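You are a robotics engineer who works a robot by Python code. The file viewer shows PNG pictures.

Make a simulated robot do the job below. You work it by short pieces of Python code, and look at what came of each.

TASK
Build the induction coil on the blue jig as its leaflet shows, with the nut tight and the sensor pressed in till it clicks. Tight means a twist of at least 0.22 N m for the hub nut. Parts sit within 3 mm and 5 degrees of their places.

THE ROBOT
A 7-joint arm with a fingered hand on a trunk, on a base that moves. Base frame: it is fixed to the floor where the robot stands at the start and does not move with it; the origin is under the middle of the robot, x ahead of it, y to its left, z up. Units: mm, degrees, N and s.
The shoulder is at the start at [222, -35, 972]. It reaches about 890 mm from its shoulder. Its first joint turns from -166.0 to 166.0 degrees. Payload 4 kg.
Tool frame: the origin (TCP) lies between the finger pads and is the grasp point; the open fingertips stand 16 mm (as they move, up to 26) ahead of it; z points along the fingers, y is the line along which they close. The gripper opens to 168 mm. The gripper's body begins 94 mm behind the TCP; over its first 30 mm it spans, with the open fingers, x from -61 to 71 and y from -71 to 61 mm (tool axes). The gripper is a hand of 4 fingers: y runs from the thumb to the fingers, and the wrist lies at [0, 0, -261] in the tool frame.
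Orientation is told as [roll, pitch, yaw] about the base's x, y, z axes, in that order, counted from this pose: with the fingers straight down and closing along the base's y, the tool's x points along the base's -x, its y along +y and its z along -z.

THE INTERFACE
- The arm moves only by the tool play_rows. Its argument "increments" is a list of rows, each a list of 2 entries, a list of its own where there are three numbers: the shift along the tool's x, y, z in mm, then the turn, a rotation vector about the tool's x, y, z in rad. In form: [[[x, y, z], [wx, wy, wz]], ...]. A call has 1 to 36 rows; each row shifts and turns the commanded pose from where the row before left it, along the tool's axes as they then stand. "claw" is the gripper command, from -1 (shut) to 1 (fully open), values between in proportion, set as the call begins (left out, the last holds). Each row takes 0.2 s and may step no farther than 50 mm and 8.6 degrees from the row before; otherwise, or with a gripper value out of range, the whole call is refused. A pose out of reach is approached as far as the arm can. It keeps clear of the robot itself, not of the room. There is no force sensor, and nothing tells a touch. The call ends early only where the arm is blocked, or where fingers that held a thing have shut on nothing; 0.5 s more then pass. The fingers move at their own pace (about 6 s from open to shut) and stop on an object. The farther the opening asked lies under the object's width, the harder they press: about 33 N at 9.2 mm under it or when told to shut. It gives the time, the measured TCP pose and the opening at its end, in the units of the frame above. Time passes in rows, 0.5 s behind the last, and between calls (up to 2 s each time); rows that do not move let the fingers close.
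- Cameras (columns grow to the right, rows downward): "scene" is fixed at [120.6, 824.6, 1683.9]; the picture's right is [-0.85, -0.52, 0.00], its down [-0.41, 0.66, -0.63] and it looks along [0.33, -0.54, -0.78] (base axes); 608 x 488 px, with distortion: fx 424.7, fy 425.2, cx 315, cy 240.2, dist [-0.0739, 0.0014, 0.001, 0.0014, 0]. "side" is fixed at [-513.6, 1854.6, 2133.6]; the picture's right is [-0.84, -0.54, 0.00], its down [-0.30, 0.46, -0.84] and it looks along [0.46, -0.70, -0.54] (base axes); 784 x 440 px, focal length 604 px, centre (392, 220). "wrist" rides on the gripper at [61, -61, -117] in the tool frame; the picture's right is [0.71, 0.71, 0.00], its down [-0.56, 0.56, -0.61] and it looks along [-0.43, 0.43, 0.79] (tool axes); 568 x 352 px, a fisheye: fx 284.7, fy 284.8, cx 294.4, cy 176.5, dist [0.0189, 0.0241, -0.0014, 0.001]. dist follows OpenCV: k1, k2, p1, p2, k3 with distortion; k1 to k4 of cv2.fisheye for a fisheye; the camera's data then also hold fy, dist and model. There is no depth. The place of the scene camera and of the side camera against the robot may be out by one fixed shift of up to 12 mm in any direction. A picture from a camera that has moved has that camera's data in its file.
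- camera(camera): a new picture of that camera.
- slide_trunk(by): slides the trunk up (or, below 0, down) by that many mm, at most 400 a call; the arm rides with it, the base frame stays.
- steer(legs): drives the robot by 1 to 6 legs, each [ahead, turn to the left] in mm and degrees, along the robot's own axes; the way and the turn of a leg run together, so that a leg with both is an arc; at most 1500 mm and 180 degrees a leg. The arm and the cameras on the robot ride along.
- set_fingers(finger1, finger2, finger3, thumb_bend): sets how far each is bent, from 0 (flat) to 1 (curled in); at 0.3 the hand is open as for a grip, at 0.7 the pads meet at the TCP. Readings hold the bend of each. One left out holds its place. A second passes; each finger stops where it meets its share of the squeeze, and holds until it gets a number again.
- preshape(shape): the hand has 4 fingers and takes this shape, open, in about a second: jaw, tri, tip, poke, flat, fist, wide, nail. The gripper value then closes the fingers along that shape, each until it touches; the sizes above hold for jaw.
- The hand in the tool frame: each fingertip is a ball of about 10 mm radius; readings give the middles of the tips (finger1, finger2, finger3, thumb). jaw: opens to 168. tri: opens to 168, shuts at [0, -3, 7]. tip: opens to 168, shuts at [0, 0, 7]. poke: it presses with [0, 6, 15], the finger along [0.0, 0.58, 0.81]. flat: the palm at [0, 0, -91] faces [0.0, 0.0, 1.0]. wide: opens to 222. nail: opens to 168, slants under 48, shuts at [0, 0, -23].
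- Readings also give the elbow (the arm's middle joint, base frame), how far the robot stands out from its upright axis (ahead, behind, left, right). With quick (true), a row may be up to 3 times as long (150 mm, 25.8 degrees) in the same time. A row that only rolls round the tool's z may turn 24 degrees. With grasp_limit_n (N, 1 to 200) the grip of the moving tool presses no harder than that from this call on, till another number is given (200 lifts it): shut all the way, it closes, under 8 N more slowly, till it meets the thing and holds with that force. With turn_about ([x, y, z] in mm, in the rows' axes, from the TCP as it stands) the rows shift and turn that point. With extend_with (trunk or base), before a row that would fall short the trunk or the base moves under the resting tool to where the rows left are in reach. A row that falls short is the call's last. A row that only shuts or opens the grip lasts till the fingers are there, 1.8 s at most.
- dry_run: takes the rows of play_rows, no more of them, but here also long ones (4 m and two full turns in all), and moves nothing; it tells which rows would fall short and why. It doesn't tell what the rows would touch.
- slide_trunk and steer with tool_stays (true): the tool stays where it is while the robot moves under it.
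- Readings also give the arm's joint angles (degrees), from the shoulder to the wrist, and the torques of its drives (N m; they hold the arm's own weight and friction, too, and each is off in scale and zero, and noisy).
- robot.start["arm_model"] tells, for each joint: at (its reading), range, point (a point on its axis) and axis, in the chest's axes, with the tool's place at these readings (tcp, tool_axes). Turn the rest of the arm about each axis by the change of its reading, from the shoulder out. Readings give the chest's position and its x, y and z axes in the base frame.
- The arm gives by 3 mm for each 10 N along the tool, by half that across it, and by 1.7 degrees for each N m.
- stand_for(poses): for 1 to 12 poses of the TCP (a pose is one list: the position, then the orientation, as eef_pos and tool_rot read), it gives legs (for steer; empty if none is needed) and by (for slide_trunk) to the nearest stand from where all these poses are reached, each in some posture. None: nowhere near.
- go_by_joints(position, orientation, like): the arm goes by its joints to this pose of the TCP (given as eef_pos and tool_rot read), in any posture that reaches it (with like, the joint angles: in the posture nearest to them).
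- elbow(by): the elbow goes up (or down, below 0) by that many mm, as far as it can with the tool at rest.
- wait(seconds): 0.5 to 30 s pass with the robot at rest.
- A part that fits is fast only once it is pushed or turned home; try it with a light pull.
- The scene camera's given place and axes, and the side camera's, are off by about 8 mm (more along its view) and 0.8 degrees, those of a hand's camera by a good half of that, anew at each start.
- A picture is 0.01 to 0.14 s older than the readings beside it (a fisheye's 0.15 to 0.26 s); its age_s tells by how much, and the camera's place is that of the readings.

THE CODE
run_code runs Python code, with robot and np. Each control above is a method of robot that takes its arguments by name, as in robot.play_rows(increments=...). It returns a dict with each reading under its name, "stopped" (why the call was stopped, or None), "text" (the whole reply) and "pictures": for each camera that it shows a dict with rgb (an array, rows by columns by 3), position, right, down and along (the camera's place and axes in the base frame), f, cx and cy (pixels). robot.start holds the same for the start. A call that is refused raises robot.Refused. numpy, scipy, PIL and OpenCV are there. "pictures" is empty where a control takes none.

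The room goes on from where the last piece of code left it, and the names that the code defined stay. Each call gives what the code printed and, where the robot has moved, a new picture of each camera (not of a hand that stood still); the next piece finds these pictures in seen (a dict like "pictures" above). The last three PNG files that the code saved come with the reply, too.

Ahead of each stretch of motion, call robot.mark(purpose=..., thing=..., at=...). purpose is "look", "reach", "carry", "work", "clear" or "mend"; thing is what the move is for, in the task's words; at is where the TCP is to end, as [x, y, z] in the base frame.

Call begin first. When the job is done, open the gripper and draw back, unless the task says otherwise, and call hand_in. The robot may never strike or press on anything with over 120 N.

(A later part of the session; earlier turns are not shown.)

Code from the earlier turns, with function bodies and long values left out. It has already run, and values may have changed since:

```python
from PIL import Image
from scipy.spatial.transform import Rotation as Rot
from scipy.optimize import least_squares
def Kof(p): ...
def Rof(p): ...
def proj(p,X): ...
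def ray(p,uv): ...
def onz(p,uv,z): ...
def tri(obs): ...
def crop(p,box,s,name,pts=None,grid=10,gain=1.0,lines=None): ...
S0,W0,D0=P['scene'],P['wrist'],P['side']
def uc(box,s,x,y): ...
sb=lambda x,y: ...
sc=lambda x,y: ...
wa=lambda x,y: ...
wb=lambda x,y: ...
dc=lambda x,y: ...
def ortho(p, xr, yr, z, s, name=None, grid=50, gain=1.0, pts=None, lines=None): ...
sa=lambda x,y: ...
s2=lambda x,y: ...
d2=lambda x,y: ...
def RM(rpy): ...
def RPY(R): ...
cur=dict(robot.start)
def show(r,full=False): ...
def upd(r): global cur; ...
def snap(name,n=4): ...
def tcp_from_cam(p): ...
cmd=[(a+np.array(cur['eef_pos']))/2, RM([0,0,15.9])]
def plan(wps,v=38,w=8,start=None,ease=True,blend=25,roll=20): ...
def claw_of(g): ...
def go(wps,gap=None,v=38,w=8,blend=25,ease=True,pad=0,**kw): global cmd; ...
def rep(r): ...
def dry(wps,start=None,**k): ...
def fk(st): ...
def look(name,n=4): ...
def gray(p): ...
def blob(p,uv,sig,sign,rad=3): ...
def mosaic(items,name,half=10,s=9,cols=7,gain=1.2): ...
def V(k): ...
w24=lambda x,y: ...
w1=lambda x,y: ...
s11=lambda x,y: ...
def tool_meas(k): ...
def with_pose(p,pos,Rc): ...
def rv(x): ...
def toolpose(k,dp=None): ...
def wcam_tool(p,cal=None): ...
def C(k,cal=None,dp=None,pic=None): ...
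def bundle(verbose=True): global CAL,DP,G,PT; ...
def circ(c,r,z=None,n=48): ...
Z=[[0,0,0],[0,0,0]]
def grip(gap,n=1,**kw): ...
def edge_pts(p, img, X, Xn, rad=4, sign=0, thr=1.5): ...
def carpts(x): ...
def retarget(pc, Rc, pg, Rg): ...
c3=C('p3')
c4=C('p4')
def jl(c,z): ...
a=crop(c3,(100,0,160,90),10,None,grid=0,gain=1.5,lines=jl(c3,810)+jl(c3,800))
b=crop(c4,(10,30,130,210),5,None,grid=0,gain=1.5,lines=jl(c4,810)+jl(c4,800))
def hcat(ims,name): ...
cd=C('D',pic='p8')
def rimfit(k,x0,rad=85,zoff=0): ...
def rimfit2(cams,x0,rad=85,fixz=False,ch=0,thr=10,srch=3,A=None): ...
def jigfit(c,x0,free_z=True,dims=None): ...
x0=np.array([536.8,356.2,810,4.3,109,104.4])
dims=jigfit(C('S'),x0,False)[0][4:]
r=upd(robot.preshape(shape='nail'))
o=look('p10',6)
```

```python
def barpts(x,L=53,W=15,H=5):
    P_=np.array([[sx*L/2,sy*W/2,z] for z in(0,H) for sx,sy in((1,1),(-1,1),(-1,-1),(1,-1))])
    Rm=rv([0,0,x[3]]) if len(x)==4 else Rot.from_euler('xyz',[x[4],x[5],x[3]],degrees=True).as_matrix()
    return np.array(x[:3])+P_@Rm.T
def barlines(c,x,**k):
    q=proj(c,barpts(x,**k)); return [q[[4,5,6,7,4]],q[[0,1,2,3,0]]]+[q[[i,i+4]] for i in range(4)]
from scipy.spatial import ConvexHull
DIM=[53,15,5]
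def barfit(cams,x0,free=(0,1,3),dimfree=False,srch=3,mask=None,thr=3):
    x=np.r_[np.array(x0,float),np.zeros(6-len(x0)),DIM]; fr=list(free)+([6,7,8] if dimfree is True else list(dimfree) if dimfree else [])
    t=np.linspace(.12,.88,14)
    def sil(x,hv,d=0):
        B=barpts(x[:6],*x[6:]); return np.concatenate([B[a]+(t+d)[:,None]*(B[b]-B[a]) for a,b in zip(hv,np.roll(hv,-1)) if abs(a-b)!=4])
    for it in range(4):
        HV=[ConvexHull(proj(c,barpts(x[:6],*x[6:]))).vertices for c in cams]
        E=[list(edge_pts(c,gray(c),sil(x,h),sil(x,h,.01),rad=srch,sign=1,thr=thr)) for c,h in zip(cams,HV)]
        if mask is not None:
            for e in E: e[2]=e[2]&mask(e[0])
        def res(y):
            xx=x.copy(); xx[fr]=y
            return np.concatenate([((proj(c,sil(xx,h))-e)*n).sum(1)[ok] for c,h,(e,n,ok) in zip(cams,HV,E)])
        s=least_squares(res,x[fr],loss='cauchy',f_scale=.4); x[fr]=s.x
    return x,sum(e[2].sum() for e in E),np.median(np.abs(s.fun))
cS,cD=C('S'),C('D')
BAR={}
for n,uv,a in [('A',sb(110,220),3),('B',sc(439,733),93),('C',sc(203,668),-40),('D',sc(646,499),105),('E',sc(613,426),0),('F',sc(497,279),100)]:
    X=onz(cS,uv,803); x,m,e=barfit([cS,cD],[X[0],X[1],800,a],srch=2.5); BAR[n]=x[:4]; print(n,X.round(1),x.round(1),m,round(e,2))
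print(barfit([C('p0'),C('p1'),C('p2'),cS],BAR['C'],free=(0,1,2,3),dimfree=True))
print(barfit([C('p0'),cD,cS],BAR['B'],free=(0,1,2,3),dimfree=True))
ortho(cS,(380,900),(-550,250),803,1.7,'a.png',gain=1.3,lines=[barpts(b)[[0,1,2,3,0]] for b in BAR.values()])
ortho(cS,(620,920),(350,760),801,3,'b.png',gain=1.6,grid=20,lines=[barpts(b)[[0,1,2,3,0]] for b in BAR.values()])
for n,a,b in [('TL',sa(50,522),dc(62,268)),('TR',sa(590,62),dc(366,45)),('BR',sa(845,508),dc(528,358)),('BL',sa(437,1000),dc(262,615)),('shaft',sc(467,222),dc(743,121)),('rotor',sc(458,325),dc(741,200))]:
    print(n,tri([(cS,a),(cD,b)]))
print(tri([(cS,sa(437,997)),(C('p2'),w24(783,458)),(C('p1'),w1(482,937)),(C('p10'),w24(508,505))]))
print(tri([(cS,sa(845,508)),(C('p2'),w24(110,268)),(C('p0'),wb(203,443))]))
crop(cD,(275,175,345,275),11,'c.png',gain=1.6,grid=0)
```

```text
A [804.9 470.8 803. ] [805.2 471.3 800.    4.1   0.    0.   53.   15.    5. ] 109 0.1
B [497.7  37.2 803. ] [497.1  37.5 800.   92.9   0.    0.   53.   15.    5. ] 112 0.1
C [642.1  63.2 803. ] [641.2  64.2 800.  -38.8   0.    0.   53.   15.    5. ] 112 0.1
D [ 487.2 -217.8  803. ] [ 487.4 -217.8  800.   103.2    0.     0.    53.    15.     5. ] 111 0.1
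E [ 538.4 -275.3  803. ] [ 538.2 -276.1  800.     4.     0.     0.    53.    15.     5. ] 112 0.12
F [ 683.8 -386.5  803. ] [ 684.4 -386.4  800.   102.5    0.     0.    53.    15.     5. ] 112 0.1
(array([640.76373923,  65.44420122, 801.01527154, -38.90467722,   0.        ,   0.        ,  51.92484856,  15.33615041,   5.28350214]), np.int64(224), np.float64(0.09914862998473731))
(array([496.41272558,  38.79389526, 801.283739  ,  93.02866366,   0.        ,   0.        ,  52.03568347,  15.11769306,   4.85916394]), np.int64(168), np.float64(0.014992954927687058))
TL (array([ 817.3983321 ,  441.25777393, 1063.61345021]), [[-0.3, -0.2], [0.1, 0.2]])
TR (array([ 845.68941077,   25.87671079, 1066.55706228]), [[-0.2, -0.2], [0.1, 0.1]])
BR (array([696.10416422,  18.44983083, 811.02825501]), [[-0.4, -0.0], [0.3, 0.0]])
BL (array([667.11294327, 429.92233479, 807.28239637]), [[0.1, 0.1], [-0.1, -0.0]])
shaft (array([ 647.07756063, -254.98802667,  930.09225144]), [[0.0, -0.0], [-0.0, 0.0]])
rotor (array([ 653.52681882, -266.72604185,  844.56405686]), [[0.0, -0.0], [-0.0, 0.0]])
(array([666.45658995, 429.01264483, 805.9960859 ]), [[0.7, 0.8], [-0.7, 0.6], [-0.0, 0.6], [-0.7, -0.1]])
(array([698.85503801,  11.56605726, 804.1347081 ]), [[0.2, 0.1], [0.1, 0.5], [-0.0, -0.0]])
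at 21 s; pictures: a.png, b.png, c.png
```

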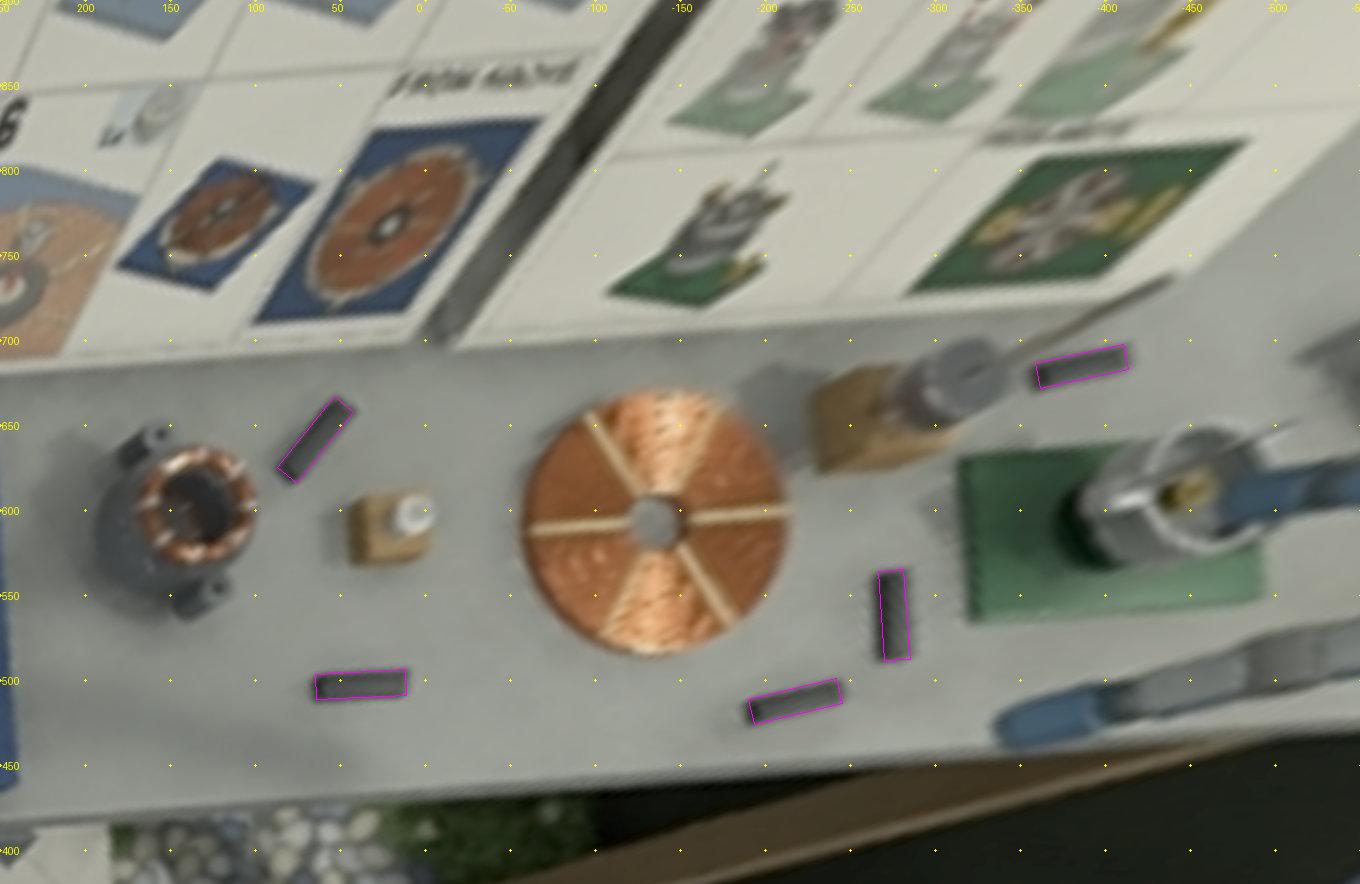

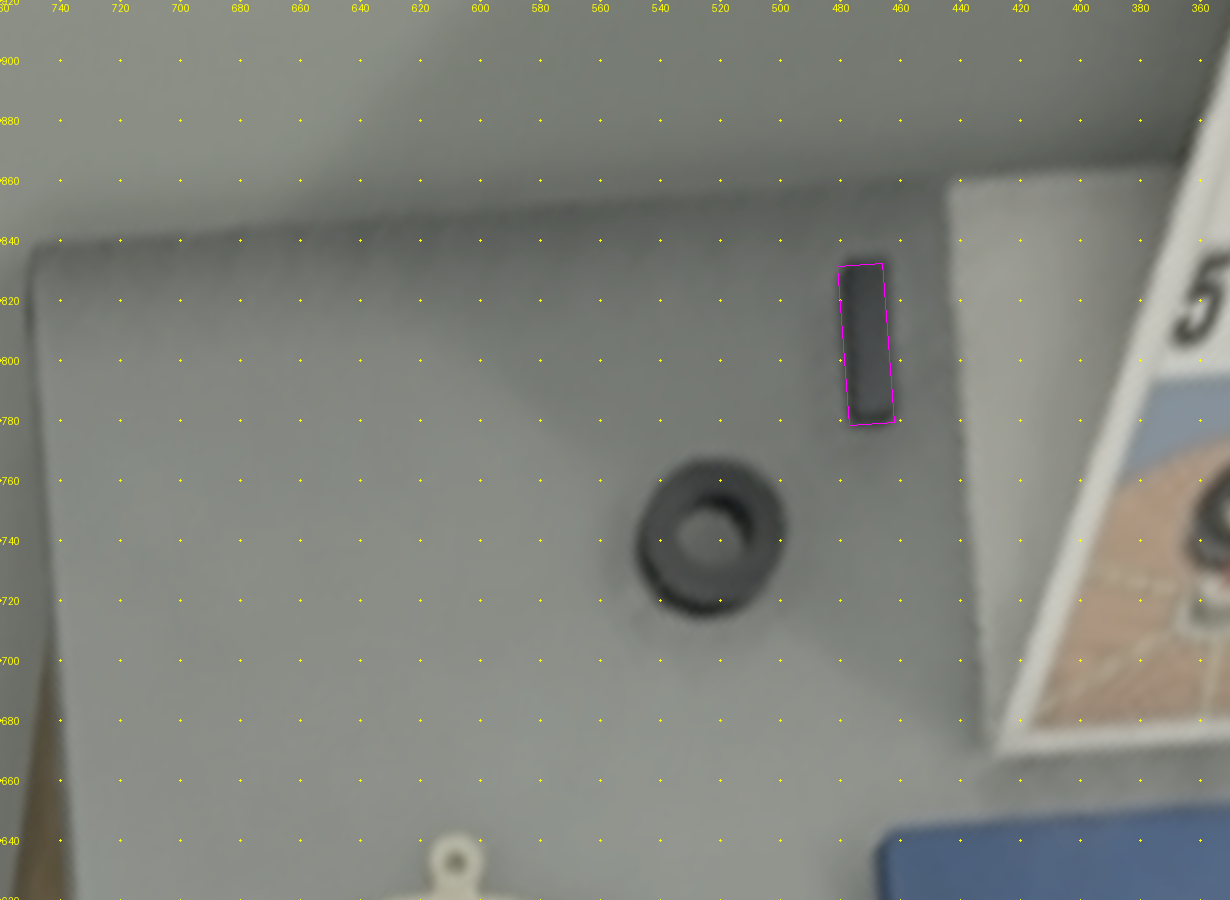

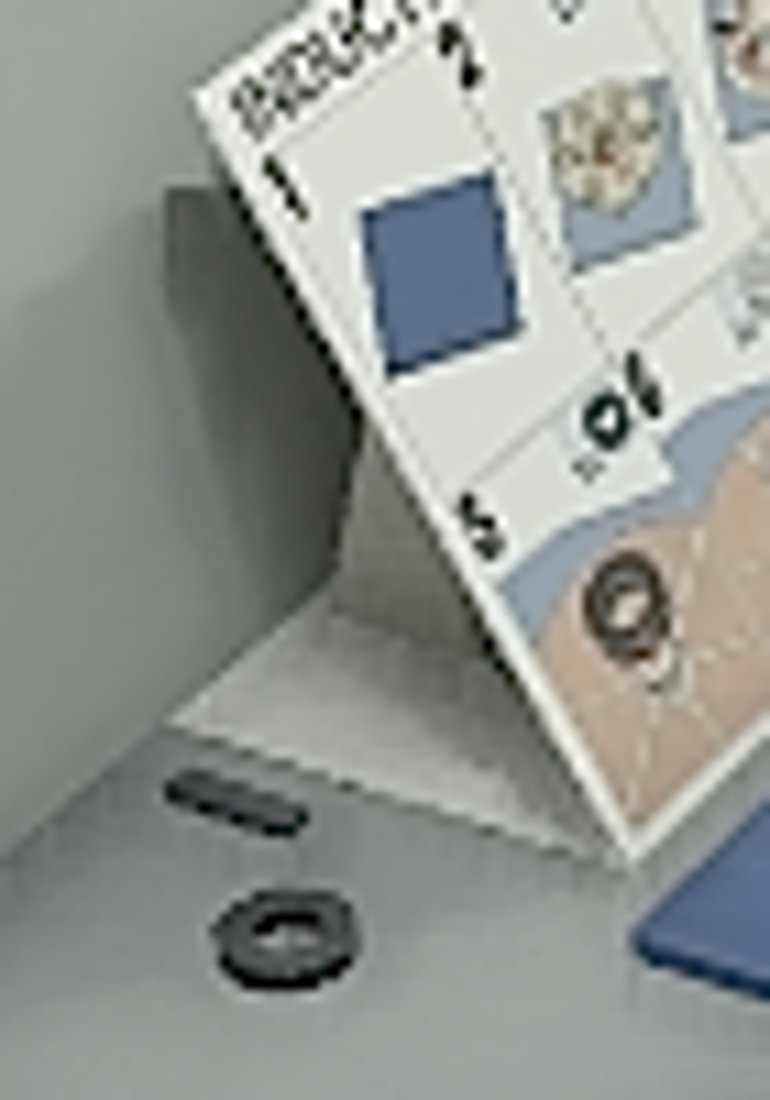

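```python
DIM[:]=[52,15,5]; ZT=801
for n in BAR:
    x,m,e=barfit([cS,cD],[BAR[n][0],BAR[n][1],ZT,BAR[n][3]],srch=2.5); BAR[n]=x[:4]; print(n,x[:4].round(1))
dry([([496.5,38.7,890],[0,0,-87]),([496.5,38.7,800],None)],w=8.3)
```

```text
A [804.3 471.9 801.    3.9]
B [496.6  38.6 801.   93.1]
C [640.6  65.2 801.  -38.5]
D [ 486.8 -216.5  801.   103.1]
E [ 537.6 -274.7  801.     4.1]
F [ 683.7 -385.1  801.   102.3]
18 every row is in reach
fingertips at the last pose, as now bent (base frame): [[491.0, 159.0, 810.0], [589.0, 44.0, 794.0], [503.0, -81.0, 811.0], [404.0, 35.0, 794.0]]
at 21 s; pictures: scene, wrist, side
```

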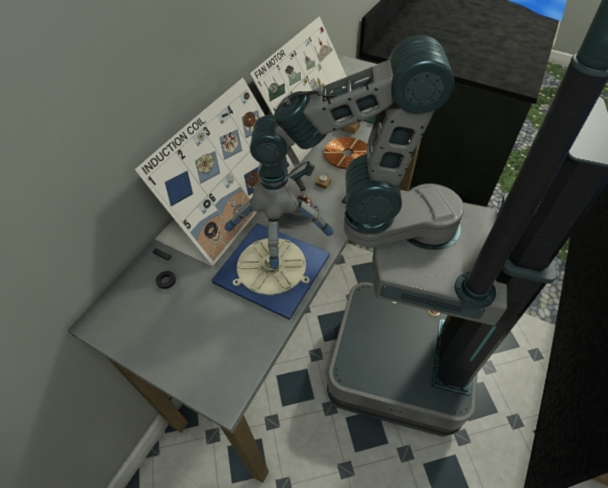

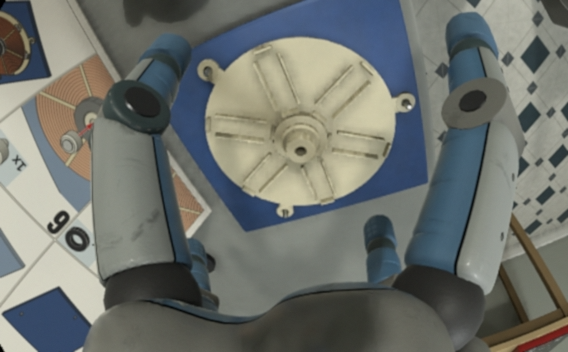

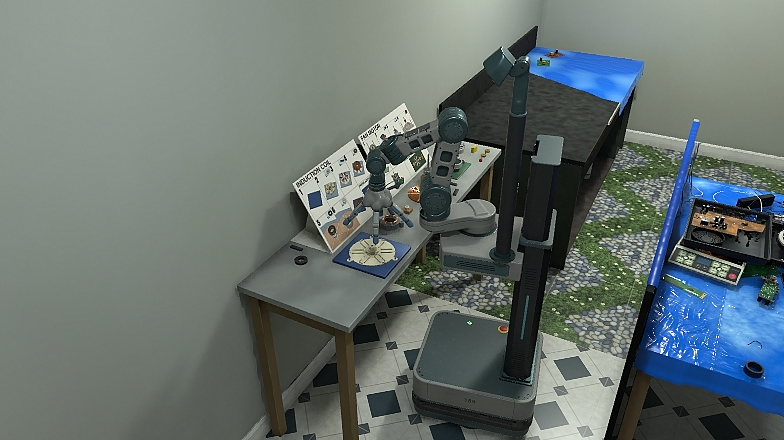

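```python
go([([505,90,895],[0,0,-72]),([496.5,38.7,860],[0,0,-87])],gap=27,w=6,v=25)
o=look('b1',4)
c=C('b1')
crop(c,(0,0,568,352),2.4,'a.png',grid=20,lines=barlines(c,BAR['B'],L=52))
```

```text
t 25.5 cmd [496.5  38.7 860. ] [  0.   0. -87.] | eef [496.4  41.  859.3] [  0.    0.4 -87.2] | 
   gap 26.3 bend [0.05 0.71 0.05 0.47] tips [[123.8, -0.1, -13.4], [-0.4, 23.3, -23.0], [-123.8, -0.7, -12.6], [-0.1, -22.2, -23.7]] 
   q [-46.9, 111.8, 3.4, 135.4, -0.3, 41.5, -51.6] tau [0.46, 0.26, -9.34, -6.95, -0.14, -0.11, -0.08] chest z 1052.6 STOP None
   b1 cam [497.7  40.6 859.4] [ -0.12   0.42 -87.21] fk [496.9  40.5 859.8] [ -0.01   0.36 -87.22]
at 25 s; pictures: scene, wrist, side, a.png
```

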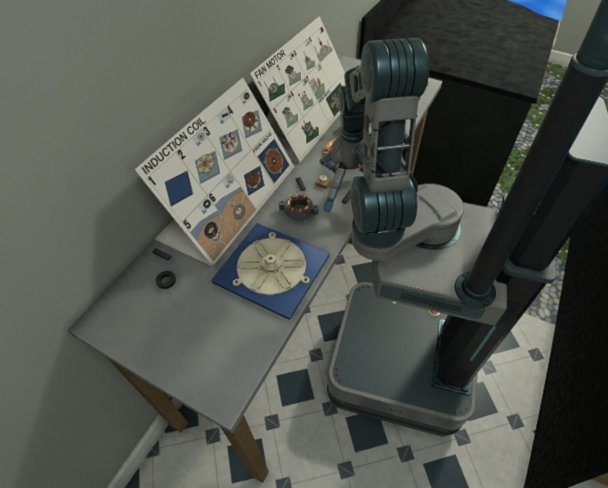

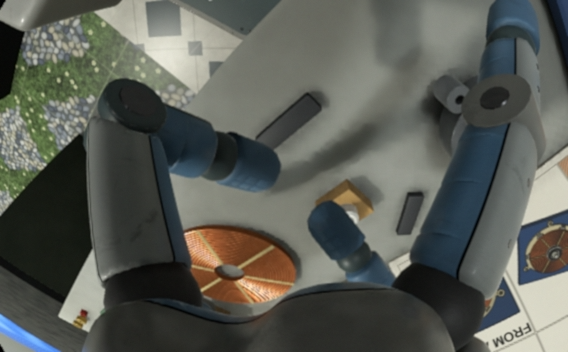

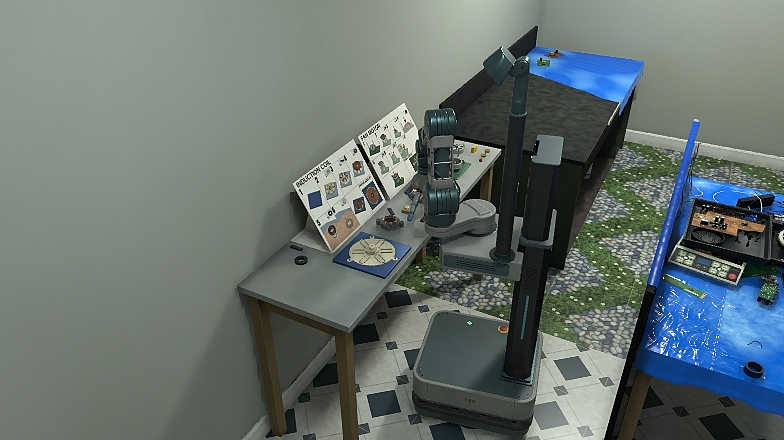

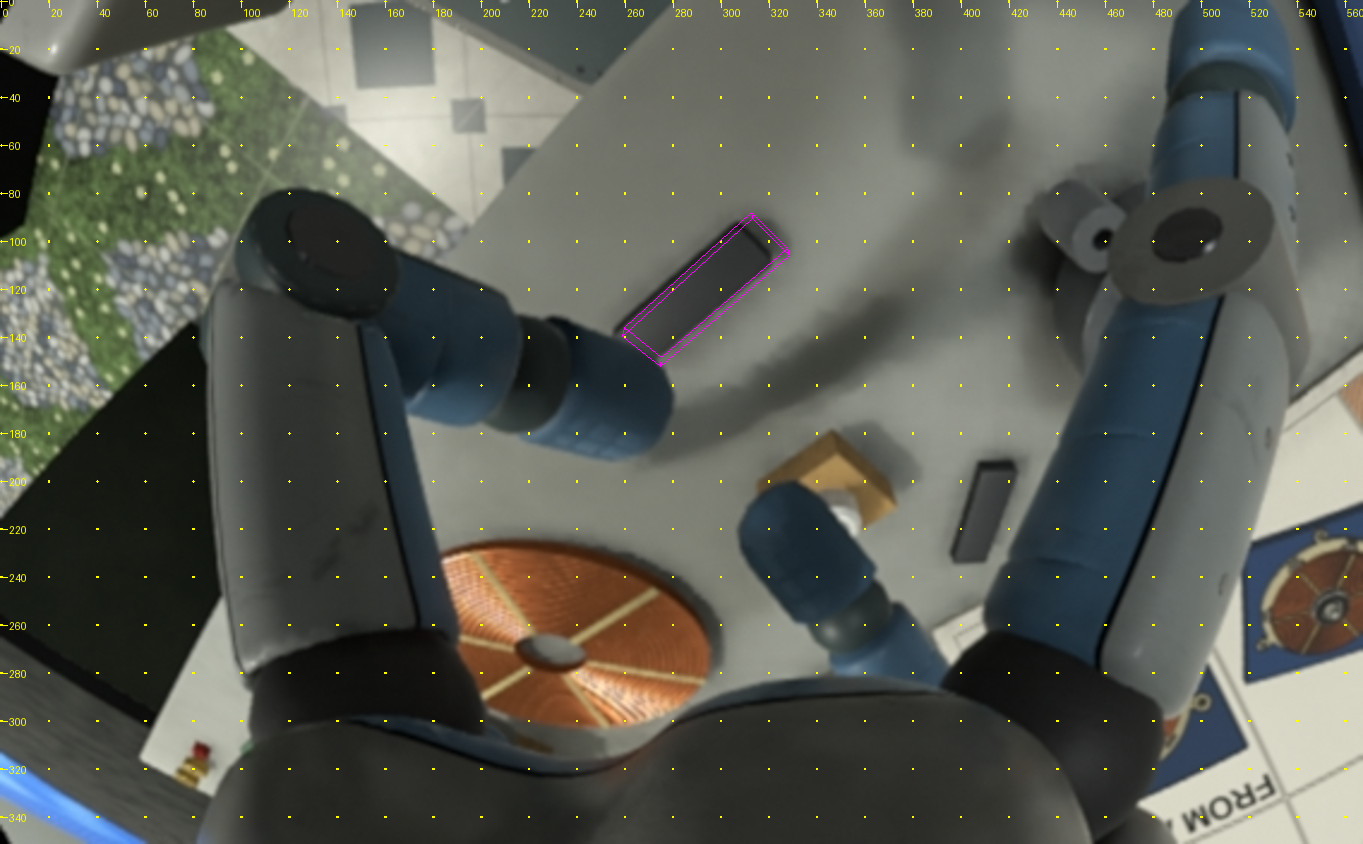

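```python
def fingers(**k):
    r=upd(robot.set_fingers(**k)); rep(r); return r
fingers(finger2=0.62,thumb_bend=0.62)
o=look('b2',4); c=C('b2')
x,m,e=barfit([c],BAR['B']+[-1.5,-2,0,0],free=(0,1,2,3),srch=5); print(x.round(2),m,e)
crop(c,(200,60,400,220),6,'a.png',grid=20,lines=barlines(c,x[:6],L=52),gain=1.4)
wc=wcam_tool(W0)
for uv in [(494,97),(457,103),(461,103),(430,113),(414,119),(393,130)]:
    d=ray(wc,uv)[0]; print((wc['position']+d*(-11-wc['position'][1])/d[1]).round(1))
```

```text
t 26.7 cmd [496.5  38.7 860. ] [  0.   0. -87.] | eef [496.5  41.1 859.4] [  0.    0.3 -87.1] | 
   gap 109.5 bend [0.05 0.76 0.05 0.62] tips [[123.8, -0.1, -13.4], [-0.1, 11.4, -18.6], [-123.8, -0.7, -12.6], [0.2, -11.3, -8.3]] 
   q [-47.0, 111.7, 3.3, 135.5, -0.2, 41.4, -51.6] tau [0.16, 0.25, -9.39, -7.15, -0.08, 0.0, -0.1] chest z 1052.6 STOP None
   b2 cam [497.7  40.7 859.5] [ -0.09   0.31 -87.08] fk [497.   40.9 859.9] [ -0.     0.25 -87.08]
[495.94  37.98 803.8   92.78   0.     0.    52.    15.     5.  ] 55 0.09218745138073153
[ 84.1 -11.  -58.3]
[ 75.7 -11.  -50.7]
[ 76.5 -11.  -51.8]
[ 67.7 -11.  -46.7]
[ 62.7 -11.  -44.2]
[ 55.2 -11.  -42.1]
at 27 s; pictures: scene, wrist, side, a.png
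```

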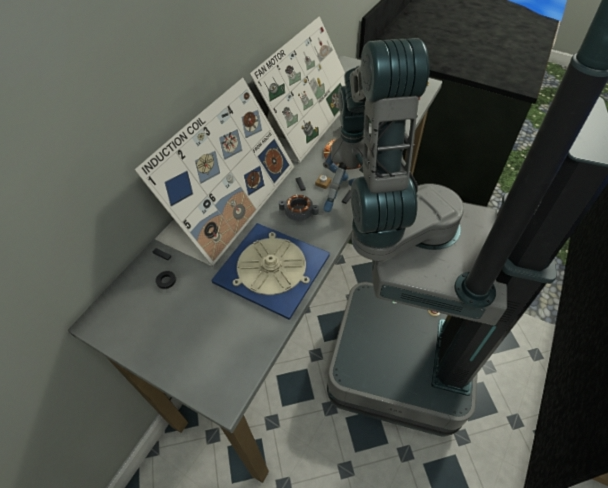

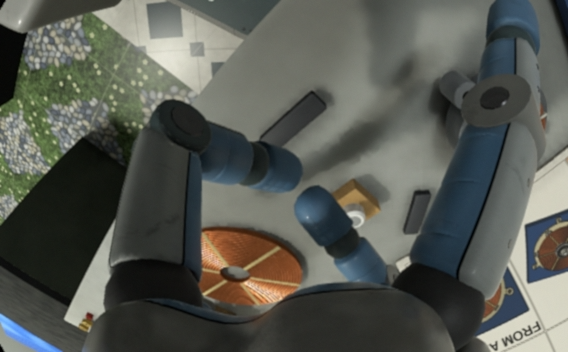

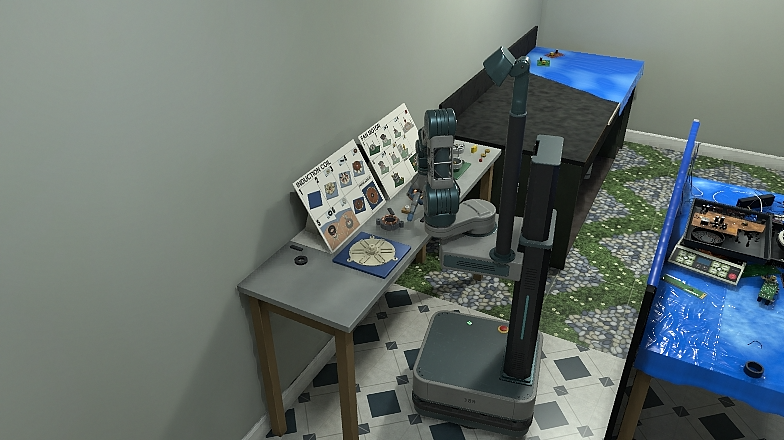

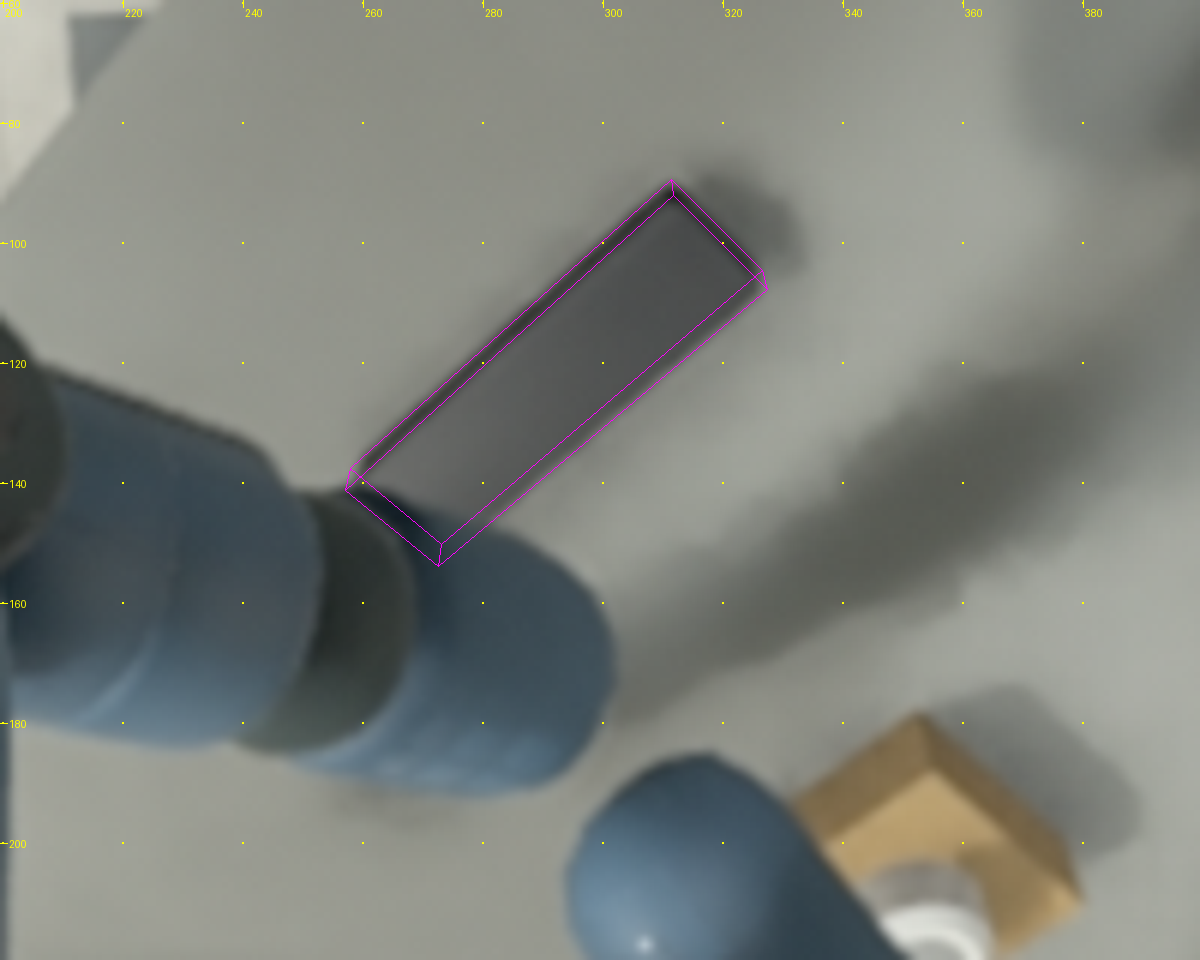

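```python
o=snap('b3',2)
crop(o['wrist'],(100,40,450,300),3.5,'a.png',grid=20,gain=1.4)
print(robot.dry_run(increments=[Z])['text'])
print(cur['text'])
```

```text
every row is in reach
fingertips at the last pose, as now bent (base frame): [[491.0, 164.0, 873.0], [508.0, 40.0, 879.0], [503.0, -84.0, 872.0], [486.0, 39.0, 868.0]]
time_s: 26.7
eef_pos: [496.5, 41.1, 859.4]
tool_rot: [0.0, 0.3, -87.1]
finger_gap: 109.5
shape: fingers
bend: [0.05, 0.76, 0.05, 0.62]
fingertips: [[123.8, -0.1, -13.4], [-0.1, 11.4, -18.6], [-123.8, -0.7, -12.6], [0.2, -11.3, -8.3]]
joint angles: [-47.0, 111.7, 3.3, 135.5, -0.2, 41.4, -51.6]
joint torques: [0.16, 0.25, -9.39, -7.15, -0.08, 0.0, -0.1]
elbow: [356.6, 201.7, 1310.4]
trunk travel left (down, up): [-536.0, 54.0]
robot x, y, heading: [186.2, 79.5, 15.9]
stands out: [368.0, 255.0, 267.0, 267.0]
chest position: [187.8, 76.0, 1052.6]
chest axes: [[0.9618, 0.2738, 0.0], [-0.2738, 0.9618, -0.0001], [0.0, 0.0001, 1.0]]
at 27 s; pictures: scene, wrist, side, a.png
```

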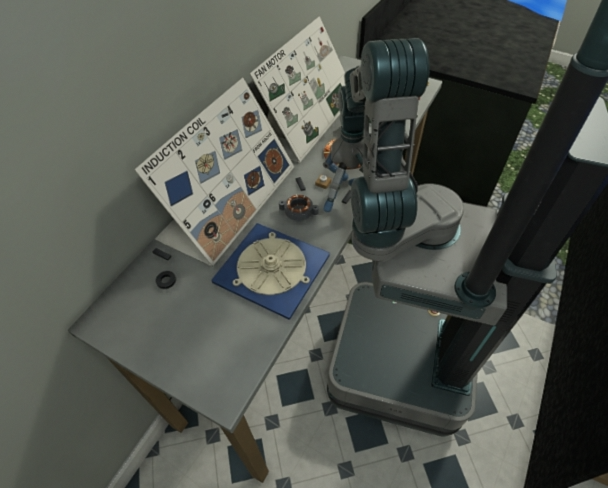

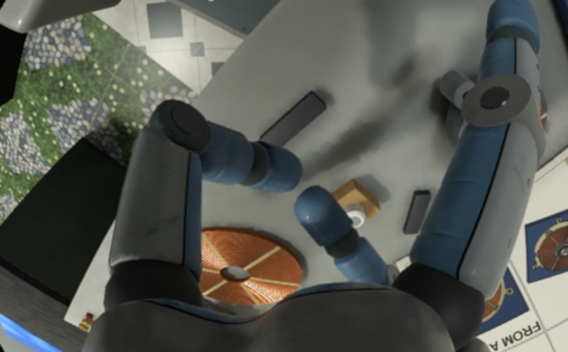

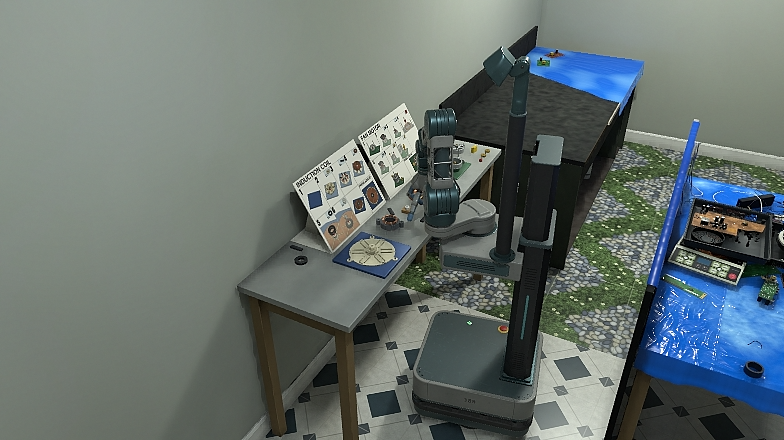

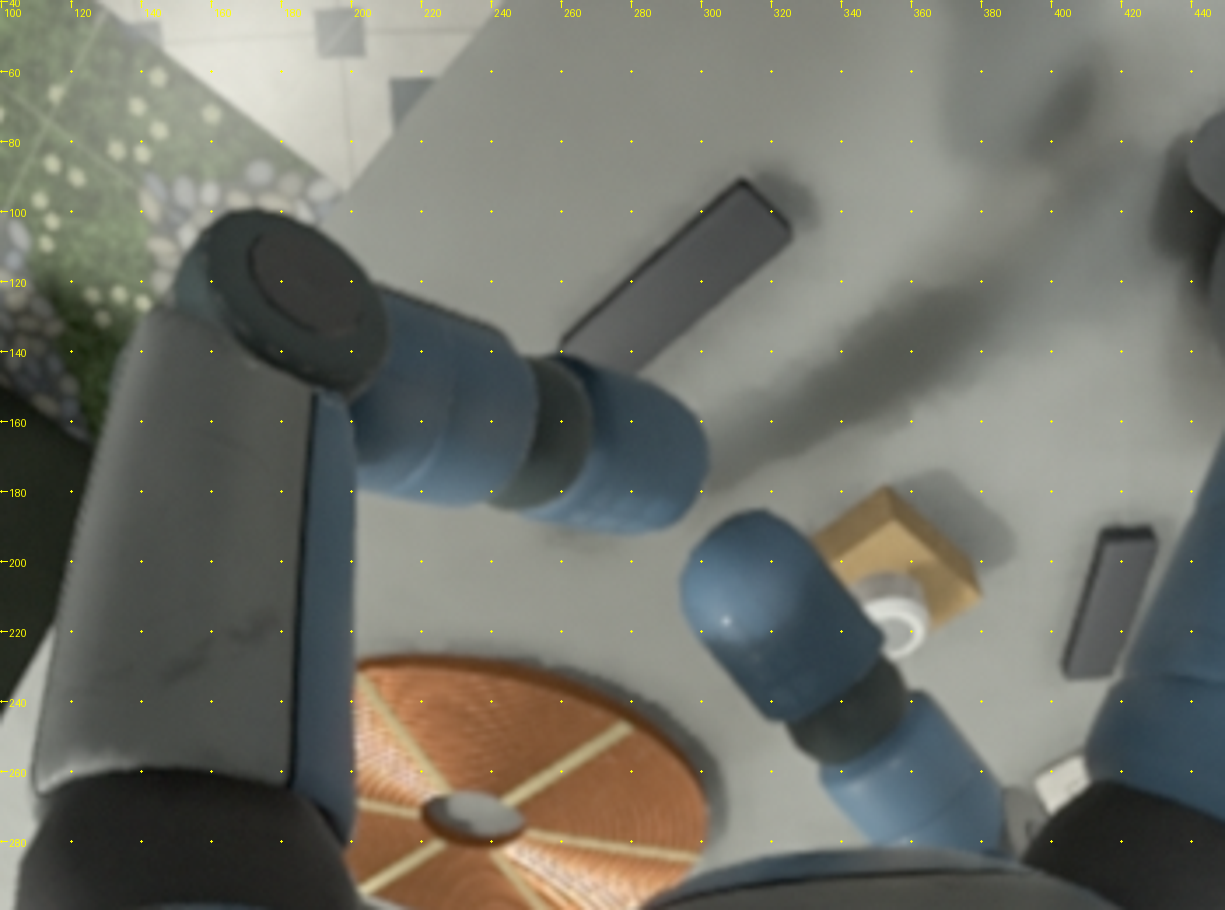

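```python
fingers(finger2=0.58,thumb_bend=0.58)
o=look('b3',4)
```

```text
t 28.0 cmd [496.5  38.7 860. ] [  0.   0. -87.] | eef [496.5  41.1 859.4] [  0.    0.3 -87.1] | 
   gap 115.7 bend [0.05 0.67 0.05 0.57] tips [[123.8, -0.1, -13.4], [-0.2, 22.3, -4.5], [-123.8, -0.7, -12.6], [0.1, -36.7, 7.3]] 
   q [-47.0, 111.7, 3.3, 135.5, -0.2, 41.4, -51.6] tau [0.18, 0.21, -9.29, -7.17, -0.07, -0.01, -0.09] chest z 1052.6 STOP None
   b3 cam [497.7  40.7 859.6] [ -0.09   0.32 -87.08] fk [497.   40.9 859.9] [ -0.     0.25 -87.08]
at 28 s; pictures: scene, wrist, side
```

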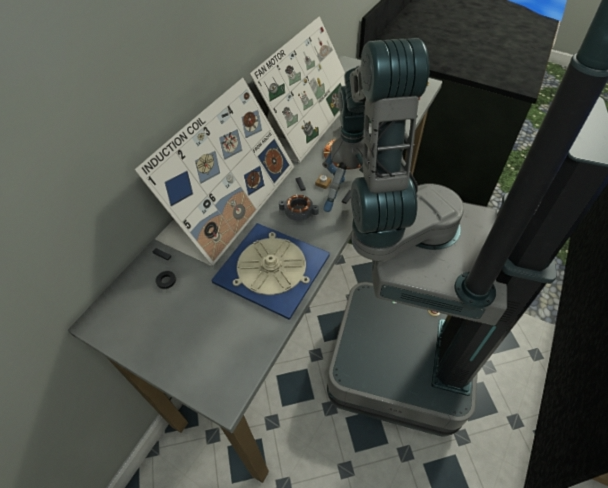

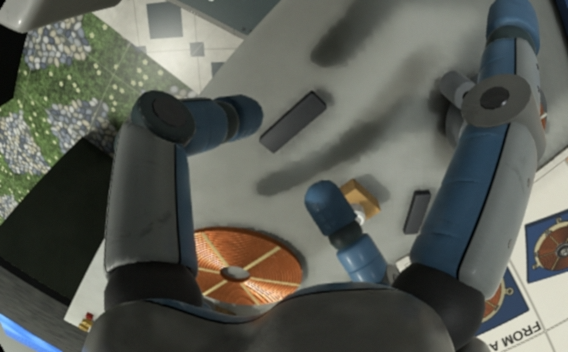

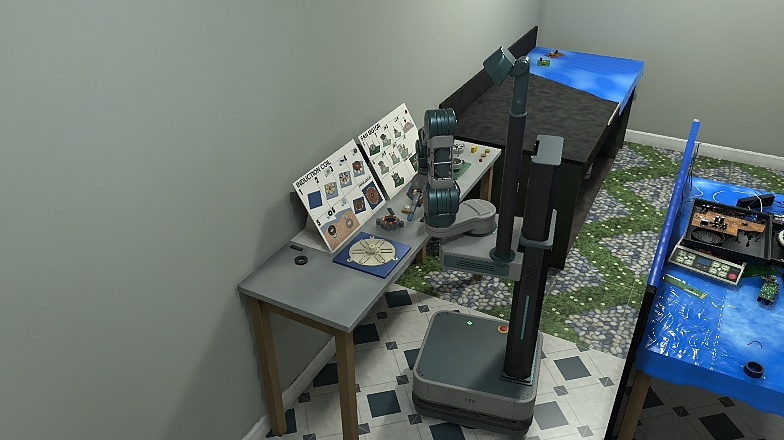

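```python
c=C('b3'); x,m,e=barfit([c],x[:4],free=(0,1,2,3),srch=4); print(x.round(2),m,e)
def aim(k,pg,Rg):
    # command for a wanted true tool pose, given picture k taken at the present command
    p,R=toolpose(k); return np.array(pg)+(cmd[0]-p),(RM(Rg) if np.ndim(Rg)==1 else Rg)@R.T@cmd[1]
pg,Rg=aim('b3',[x[0],x[1],830],[0,0,x[3]-180])
go([(pg,Rg)],v=10,grasp_limit_n=8,pad=1)
o=look('b4',4); c=C('b4')
x4,m,e=barfit([c],x[:4],free=(0,1,2,3),srch=4); print(x4.round(2),m,e,toolpose('b4')[0])
crop(c,(200,60,400,220),6,'a.png',grid=20,lines=barlines(c,x4[:6],L=52),gain=1.4)
```

```text
[496.61  37.61 801.97  92.86   0.     0.    52.    15.     5.  ] 56 0.0960159297648339
t 29.5 cmd [496.1  35.4 830.3] [  0.03  -0.29 -87.05] | eef [496.6  37.4 830.2] [  0.1  -0.3 -87.1] | 
   gap 115.7 bend [0.05 0.61 0.05 0.57] tips [[123.8, -0.1, -13.4], [-0.6, 29.8, 1.9], [-123.8, -0.7, -12.6], [0.1, -36.7, 7.3]] 
   q [-46.2, 111.5, 8.5, 137.1, -0.1, 34.1, -52.2] tau [-0.09, 0.36, -10.44, -6.28, -0.06, -0.01, -0.08] chest z 1052.6 STOP None
   b4 cam [497.4  37.1 828. ] [  0.14  -0.12 -87.12] fk [497.5  36.6 830.1] [  0.25  -0.19 -87.15]
[496.06  37.77 801.71  92.98   0.     0.    52.    15.     5.  ] 56 0.11112089408413103 [497.24656258  36.94200336 829.57798813]
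at 29 s; pictures: scene, wrist, side, a.png
```

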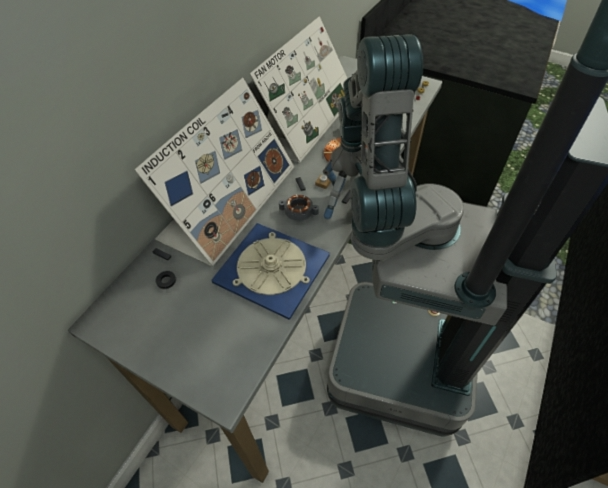

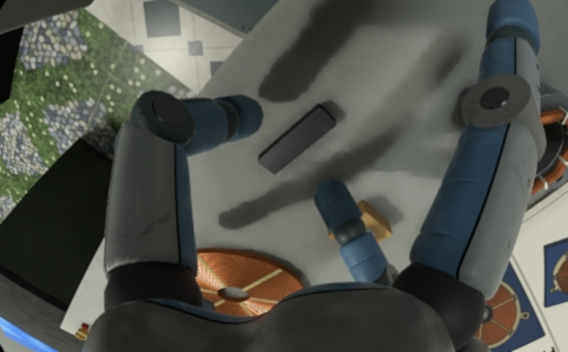

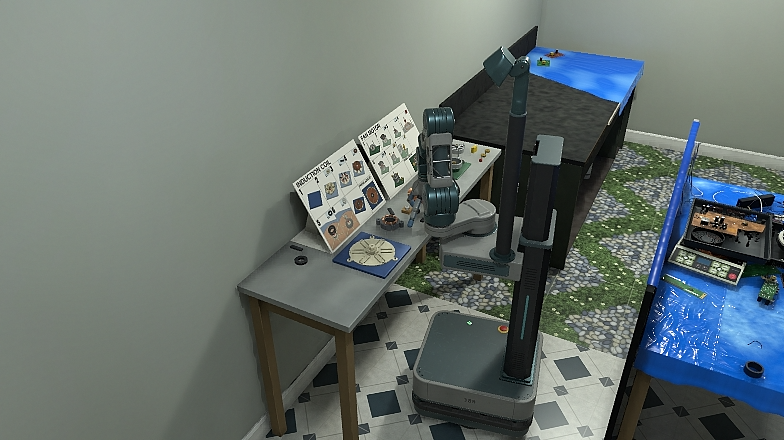

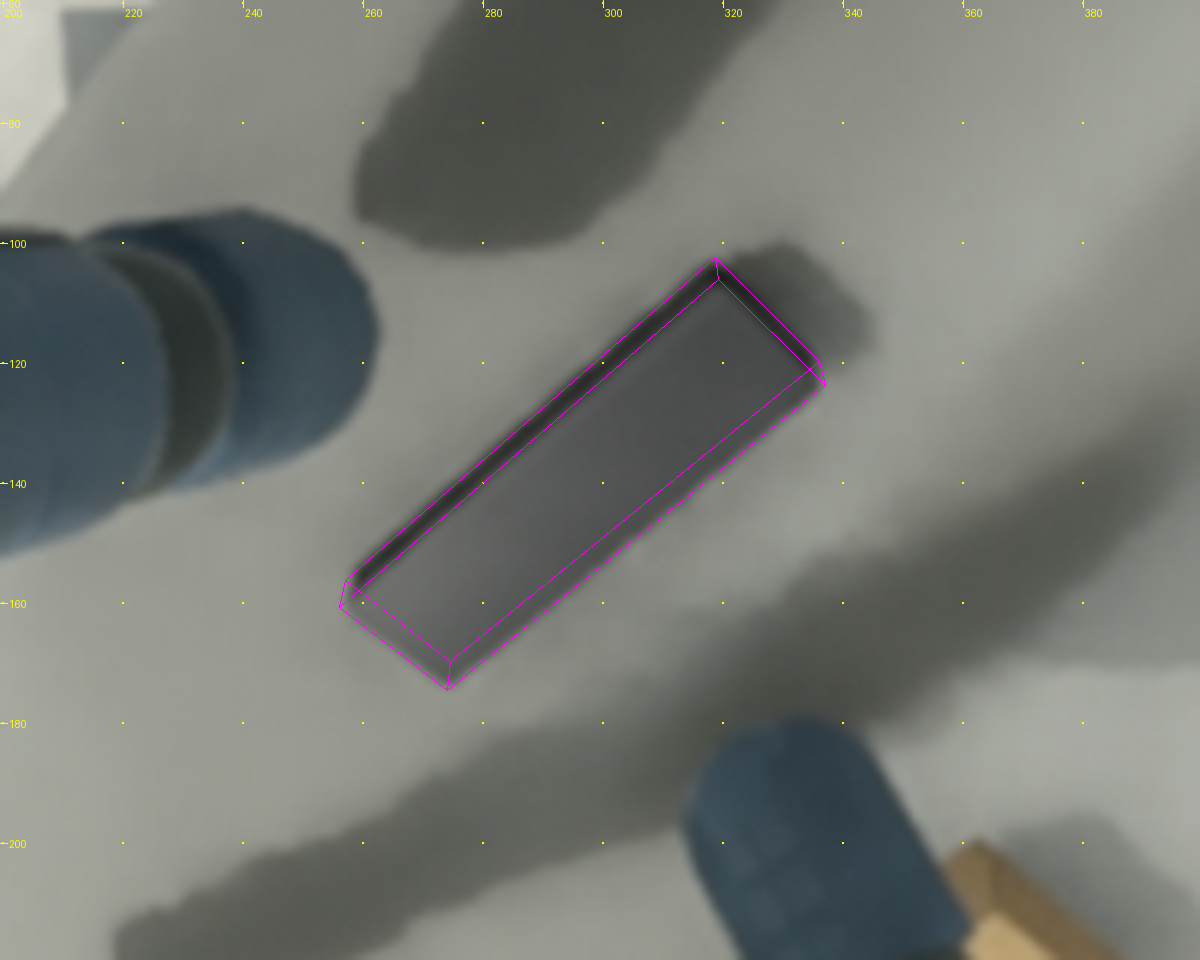

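```python
fingers(finger2=0.6,thumb_bend=0.6)
```

```text
t 30.8 cmd [496.1  35.4 830.3] [  0.03  -0.29 -87.05] | eef [496.6  37.4 830.2] [  0.1  -0.3 -87.1] | 
   gap 114.4 bend [0.05 0.61 0.05 0.6 ] tips [[123.8, -0.1, -13.4], [-0.1, 29.5, 5.4], [-123.8, -0.7, -12.6], [0.0, -30.3, 7.1]] 
   q [-46.2, 111.5, 8.5, 137.1, -0.1, 34.1, -52.2] tau [0.15, 0.14, -10.09, -6.41, -0.07, -0.04, -0.09] chest z 1052.6 STOP None
at 31 s; pictures: scene, wrist, side
```

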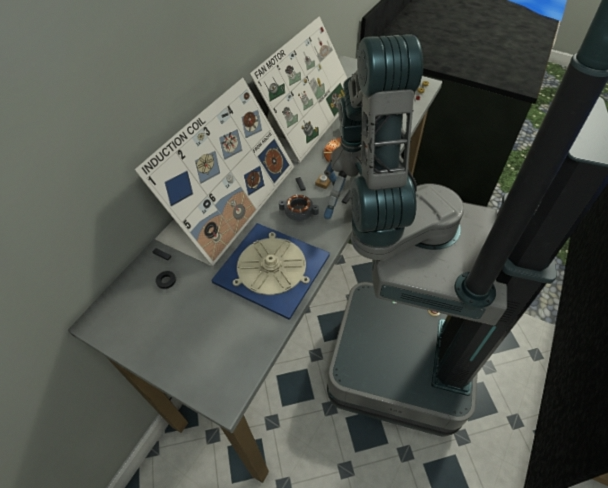

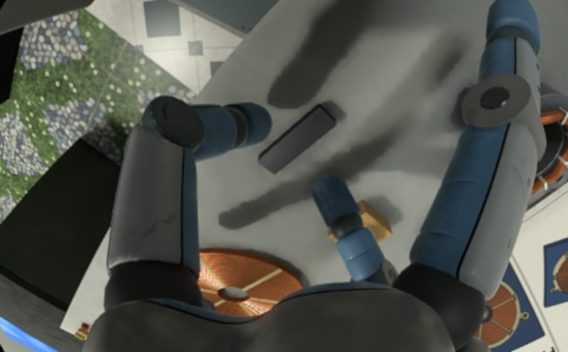

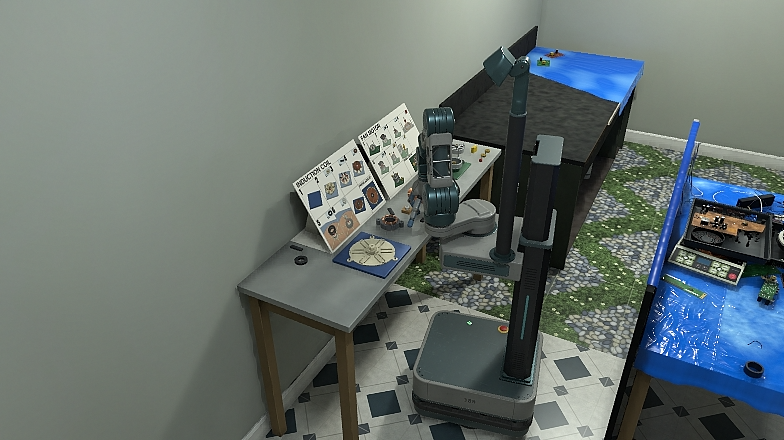

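```python
pg,Rg=aim('b4',[x4[0],x4[1],817.0],[0,0,x4[3]-180])
go([(pg,None)],v=6)
o=look('b5',2); c=C('b5'); x5,m,e=barfit([c],x4[:4],free=(0,1,2,3),srch=4); print(x5.round(2),m,e,toolpose('b5')[0])
fingers(finger2=0.7,thumb_bend=0.7)
o=look('b6',4); c=C('b6')
crop(c,(200,70,400,230),6,'a.png',grid=20,lines=barlines(c,x5[:6],L=52),gain=1.4)
```

```text
t 31.9 cmd [494.9  36.3 817.7] [  0.03  -0.29 -87.05] | eef [494.8  38.4 817.4] [  0.1  -0.2 -87.1] | 
   gap 114.0 bend [0.05 0.6  0.05 0.6 ] tips [[123.8, -0.1, -13.4], [0.2, 30.6, 6.6], [-123.8, -0.7, -12.6], [-0.6, -29.7, 6.8]] 
   q [-46.0, 111.7, 10.4, 138.0, -0.1, 31.5, -52.6] tau [-0.21, 0.55, -10.06, -5.36, 0.08, -0.17, -0.11] chest z 1052.7 STOP None
   b5 cam [495.2  37.2 817.8] [  0.08  -0.06 -87.07] fk [494.4  37.7 818.5] [  0.14  -0.03 -87.16]
[495.08  37.72 800.83  92.98   0.     0.    52.    15.     5.  ] 56 0.10594606010591223 [494.69928166  37.73503715 818.0466503 ]
t 32.7 cmd [494.9  36.3 817.7] [  0.03  -0.29 -87.05] | eef [494.3  37.1 819.7] [  0.1  -0.3 -87.1] | 
   gap 113.5 bend [0.05 0.61 0.05 0.62] tips [[123.8, -0.1, -13.4], [0.7, 27.4, 7.4], [-123.8, -0.7, -12.6], [0.2, -27.8, 8.3]] 
   q [-46.1, 111.6, 10.2, 137.9, 0.0, 31.6, -52.5] tau [0.17, 0.08, -8.51, -5.23, -0.11, -0.17, -0.07] chest z 1052.7 STOP None
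   b6 cam [495.3  37.3 818.3] [  0.08  -0.17 -87.15] fk [495.1  37.2 819.8] [  0.2   -0.25 -87.11]
at 33 s; pictures: scene, wrist, side, a.png
```

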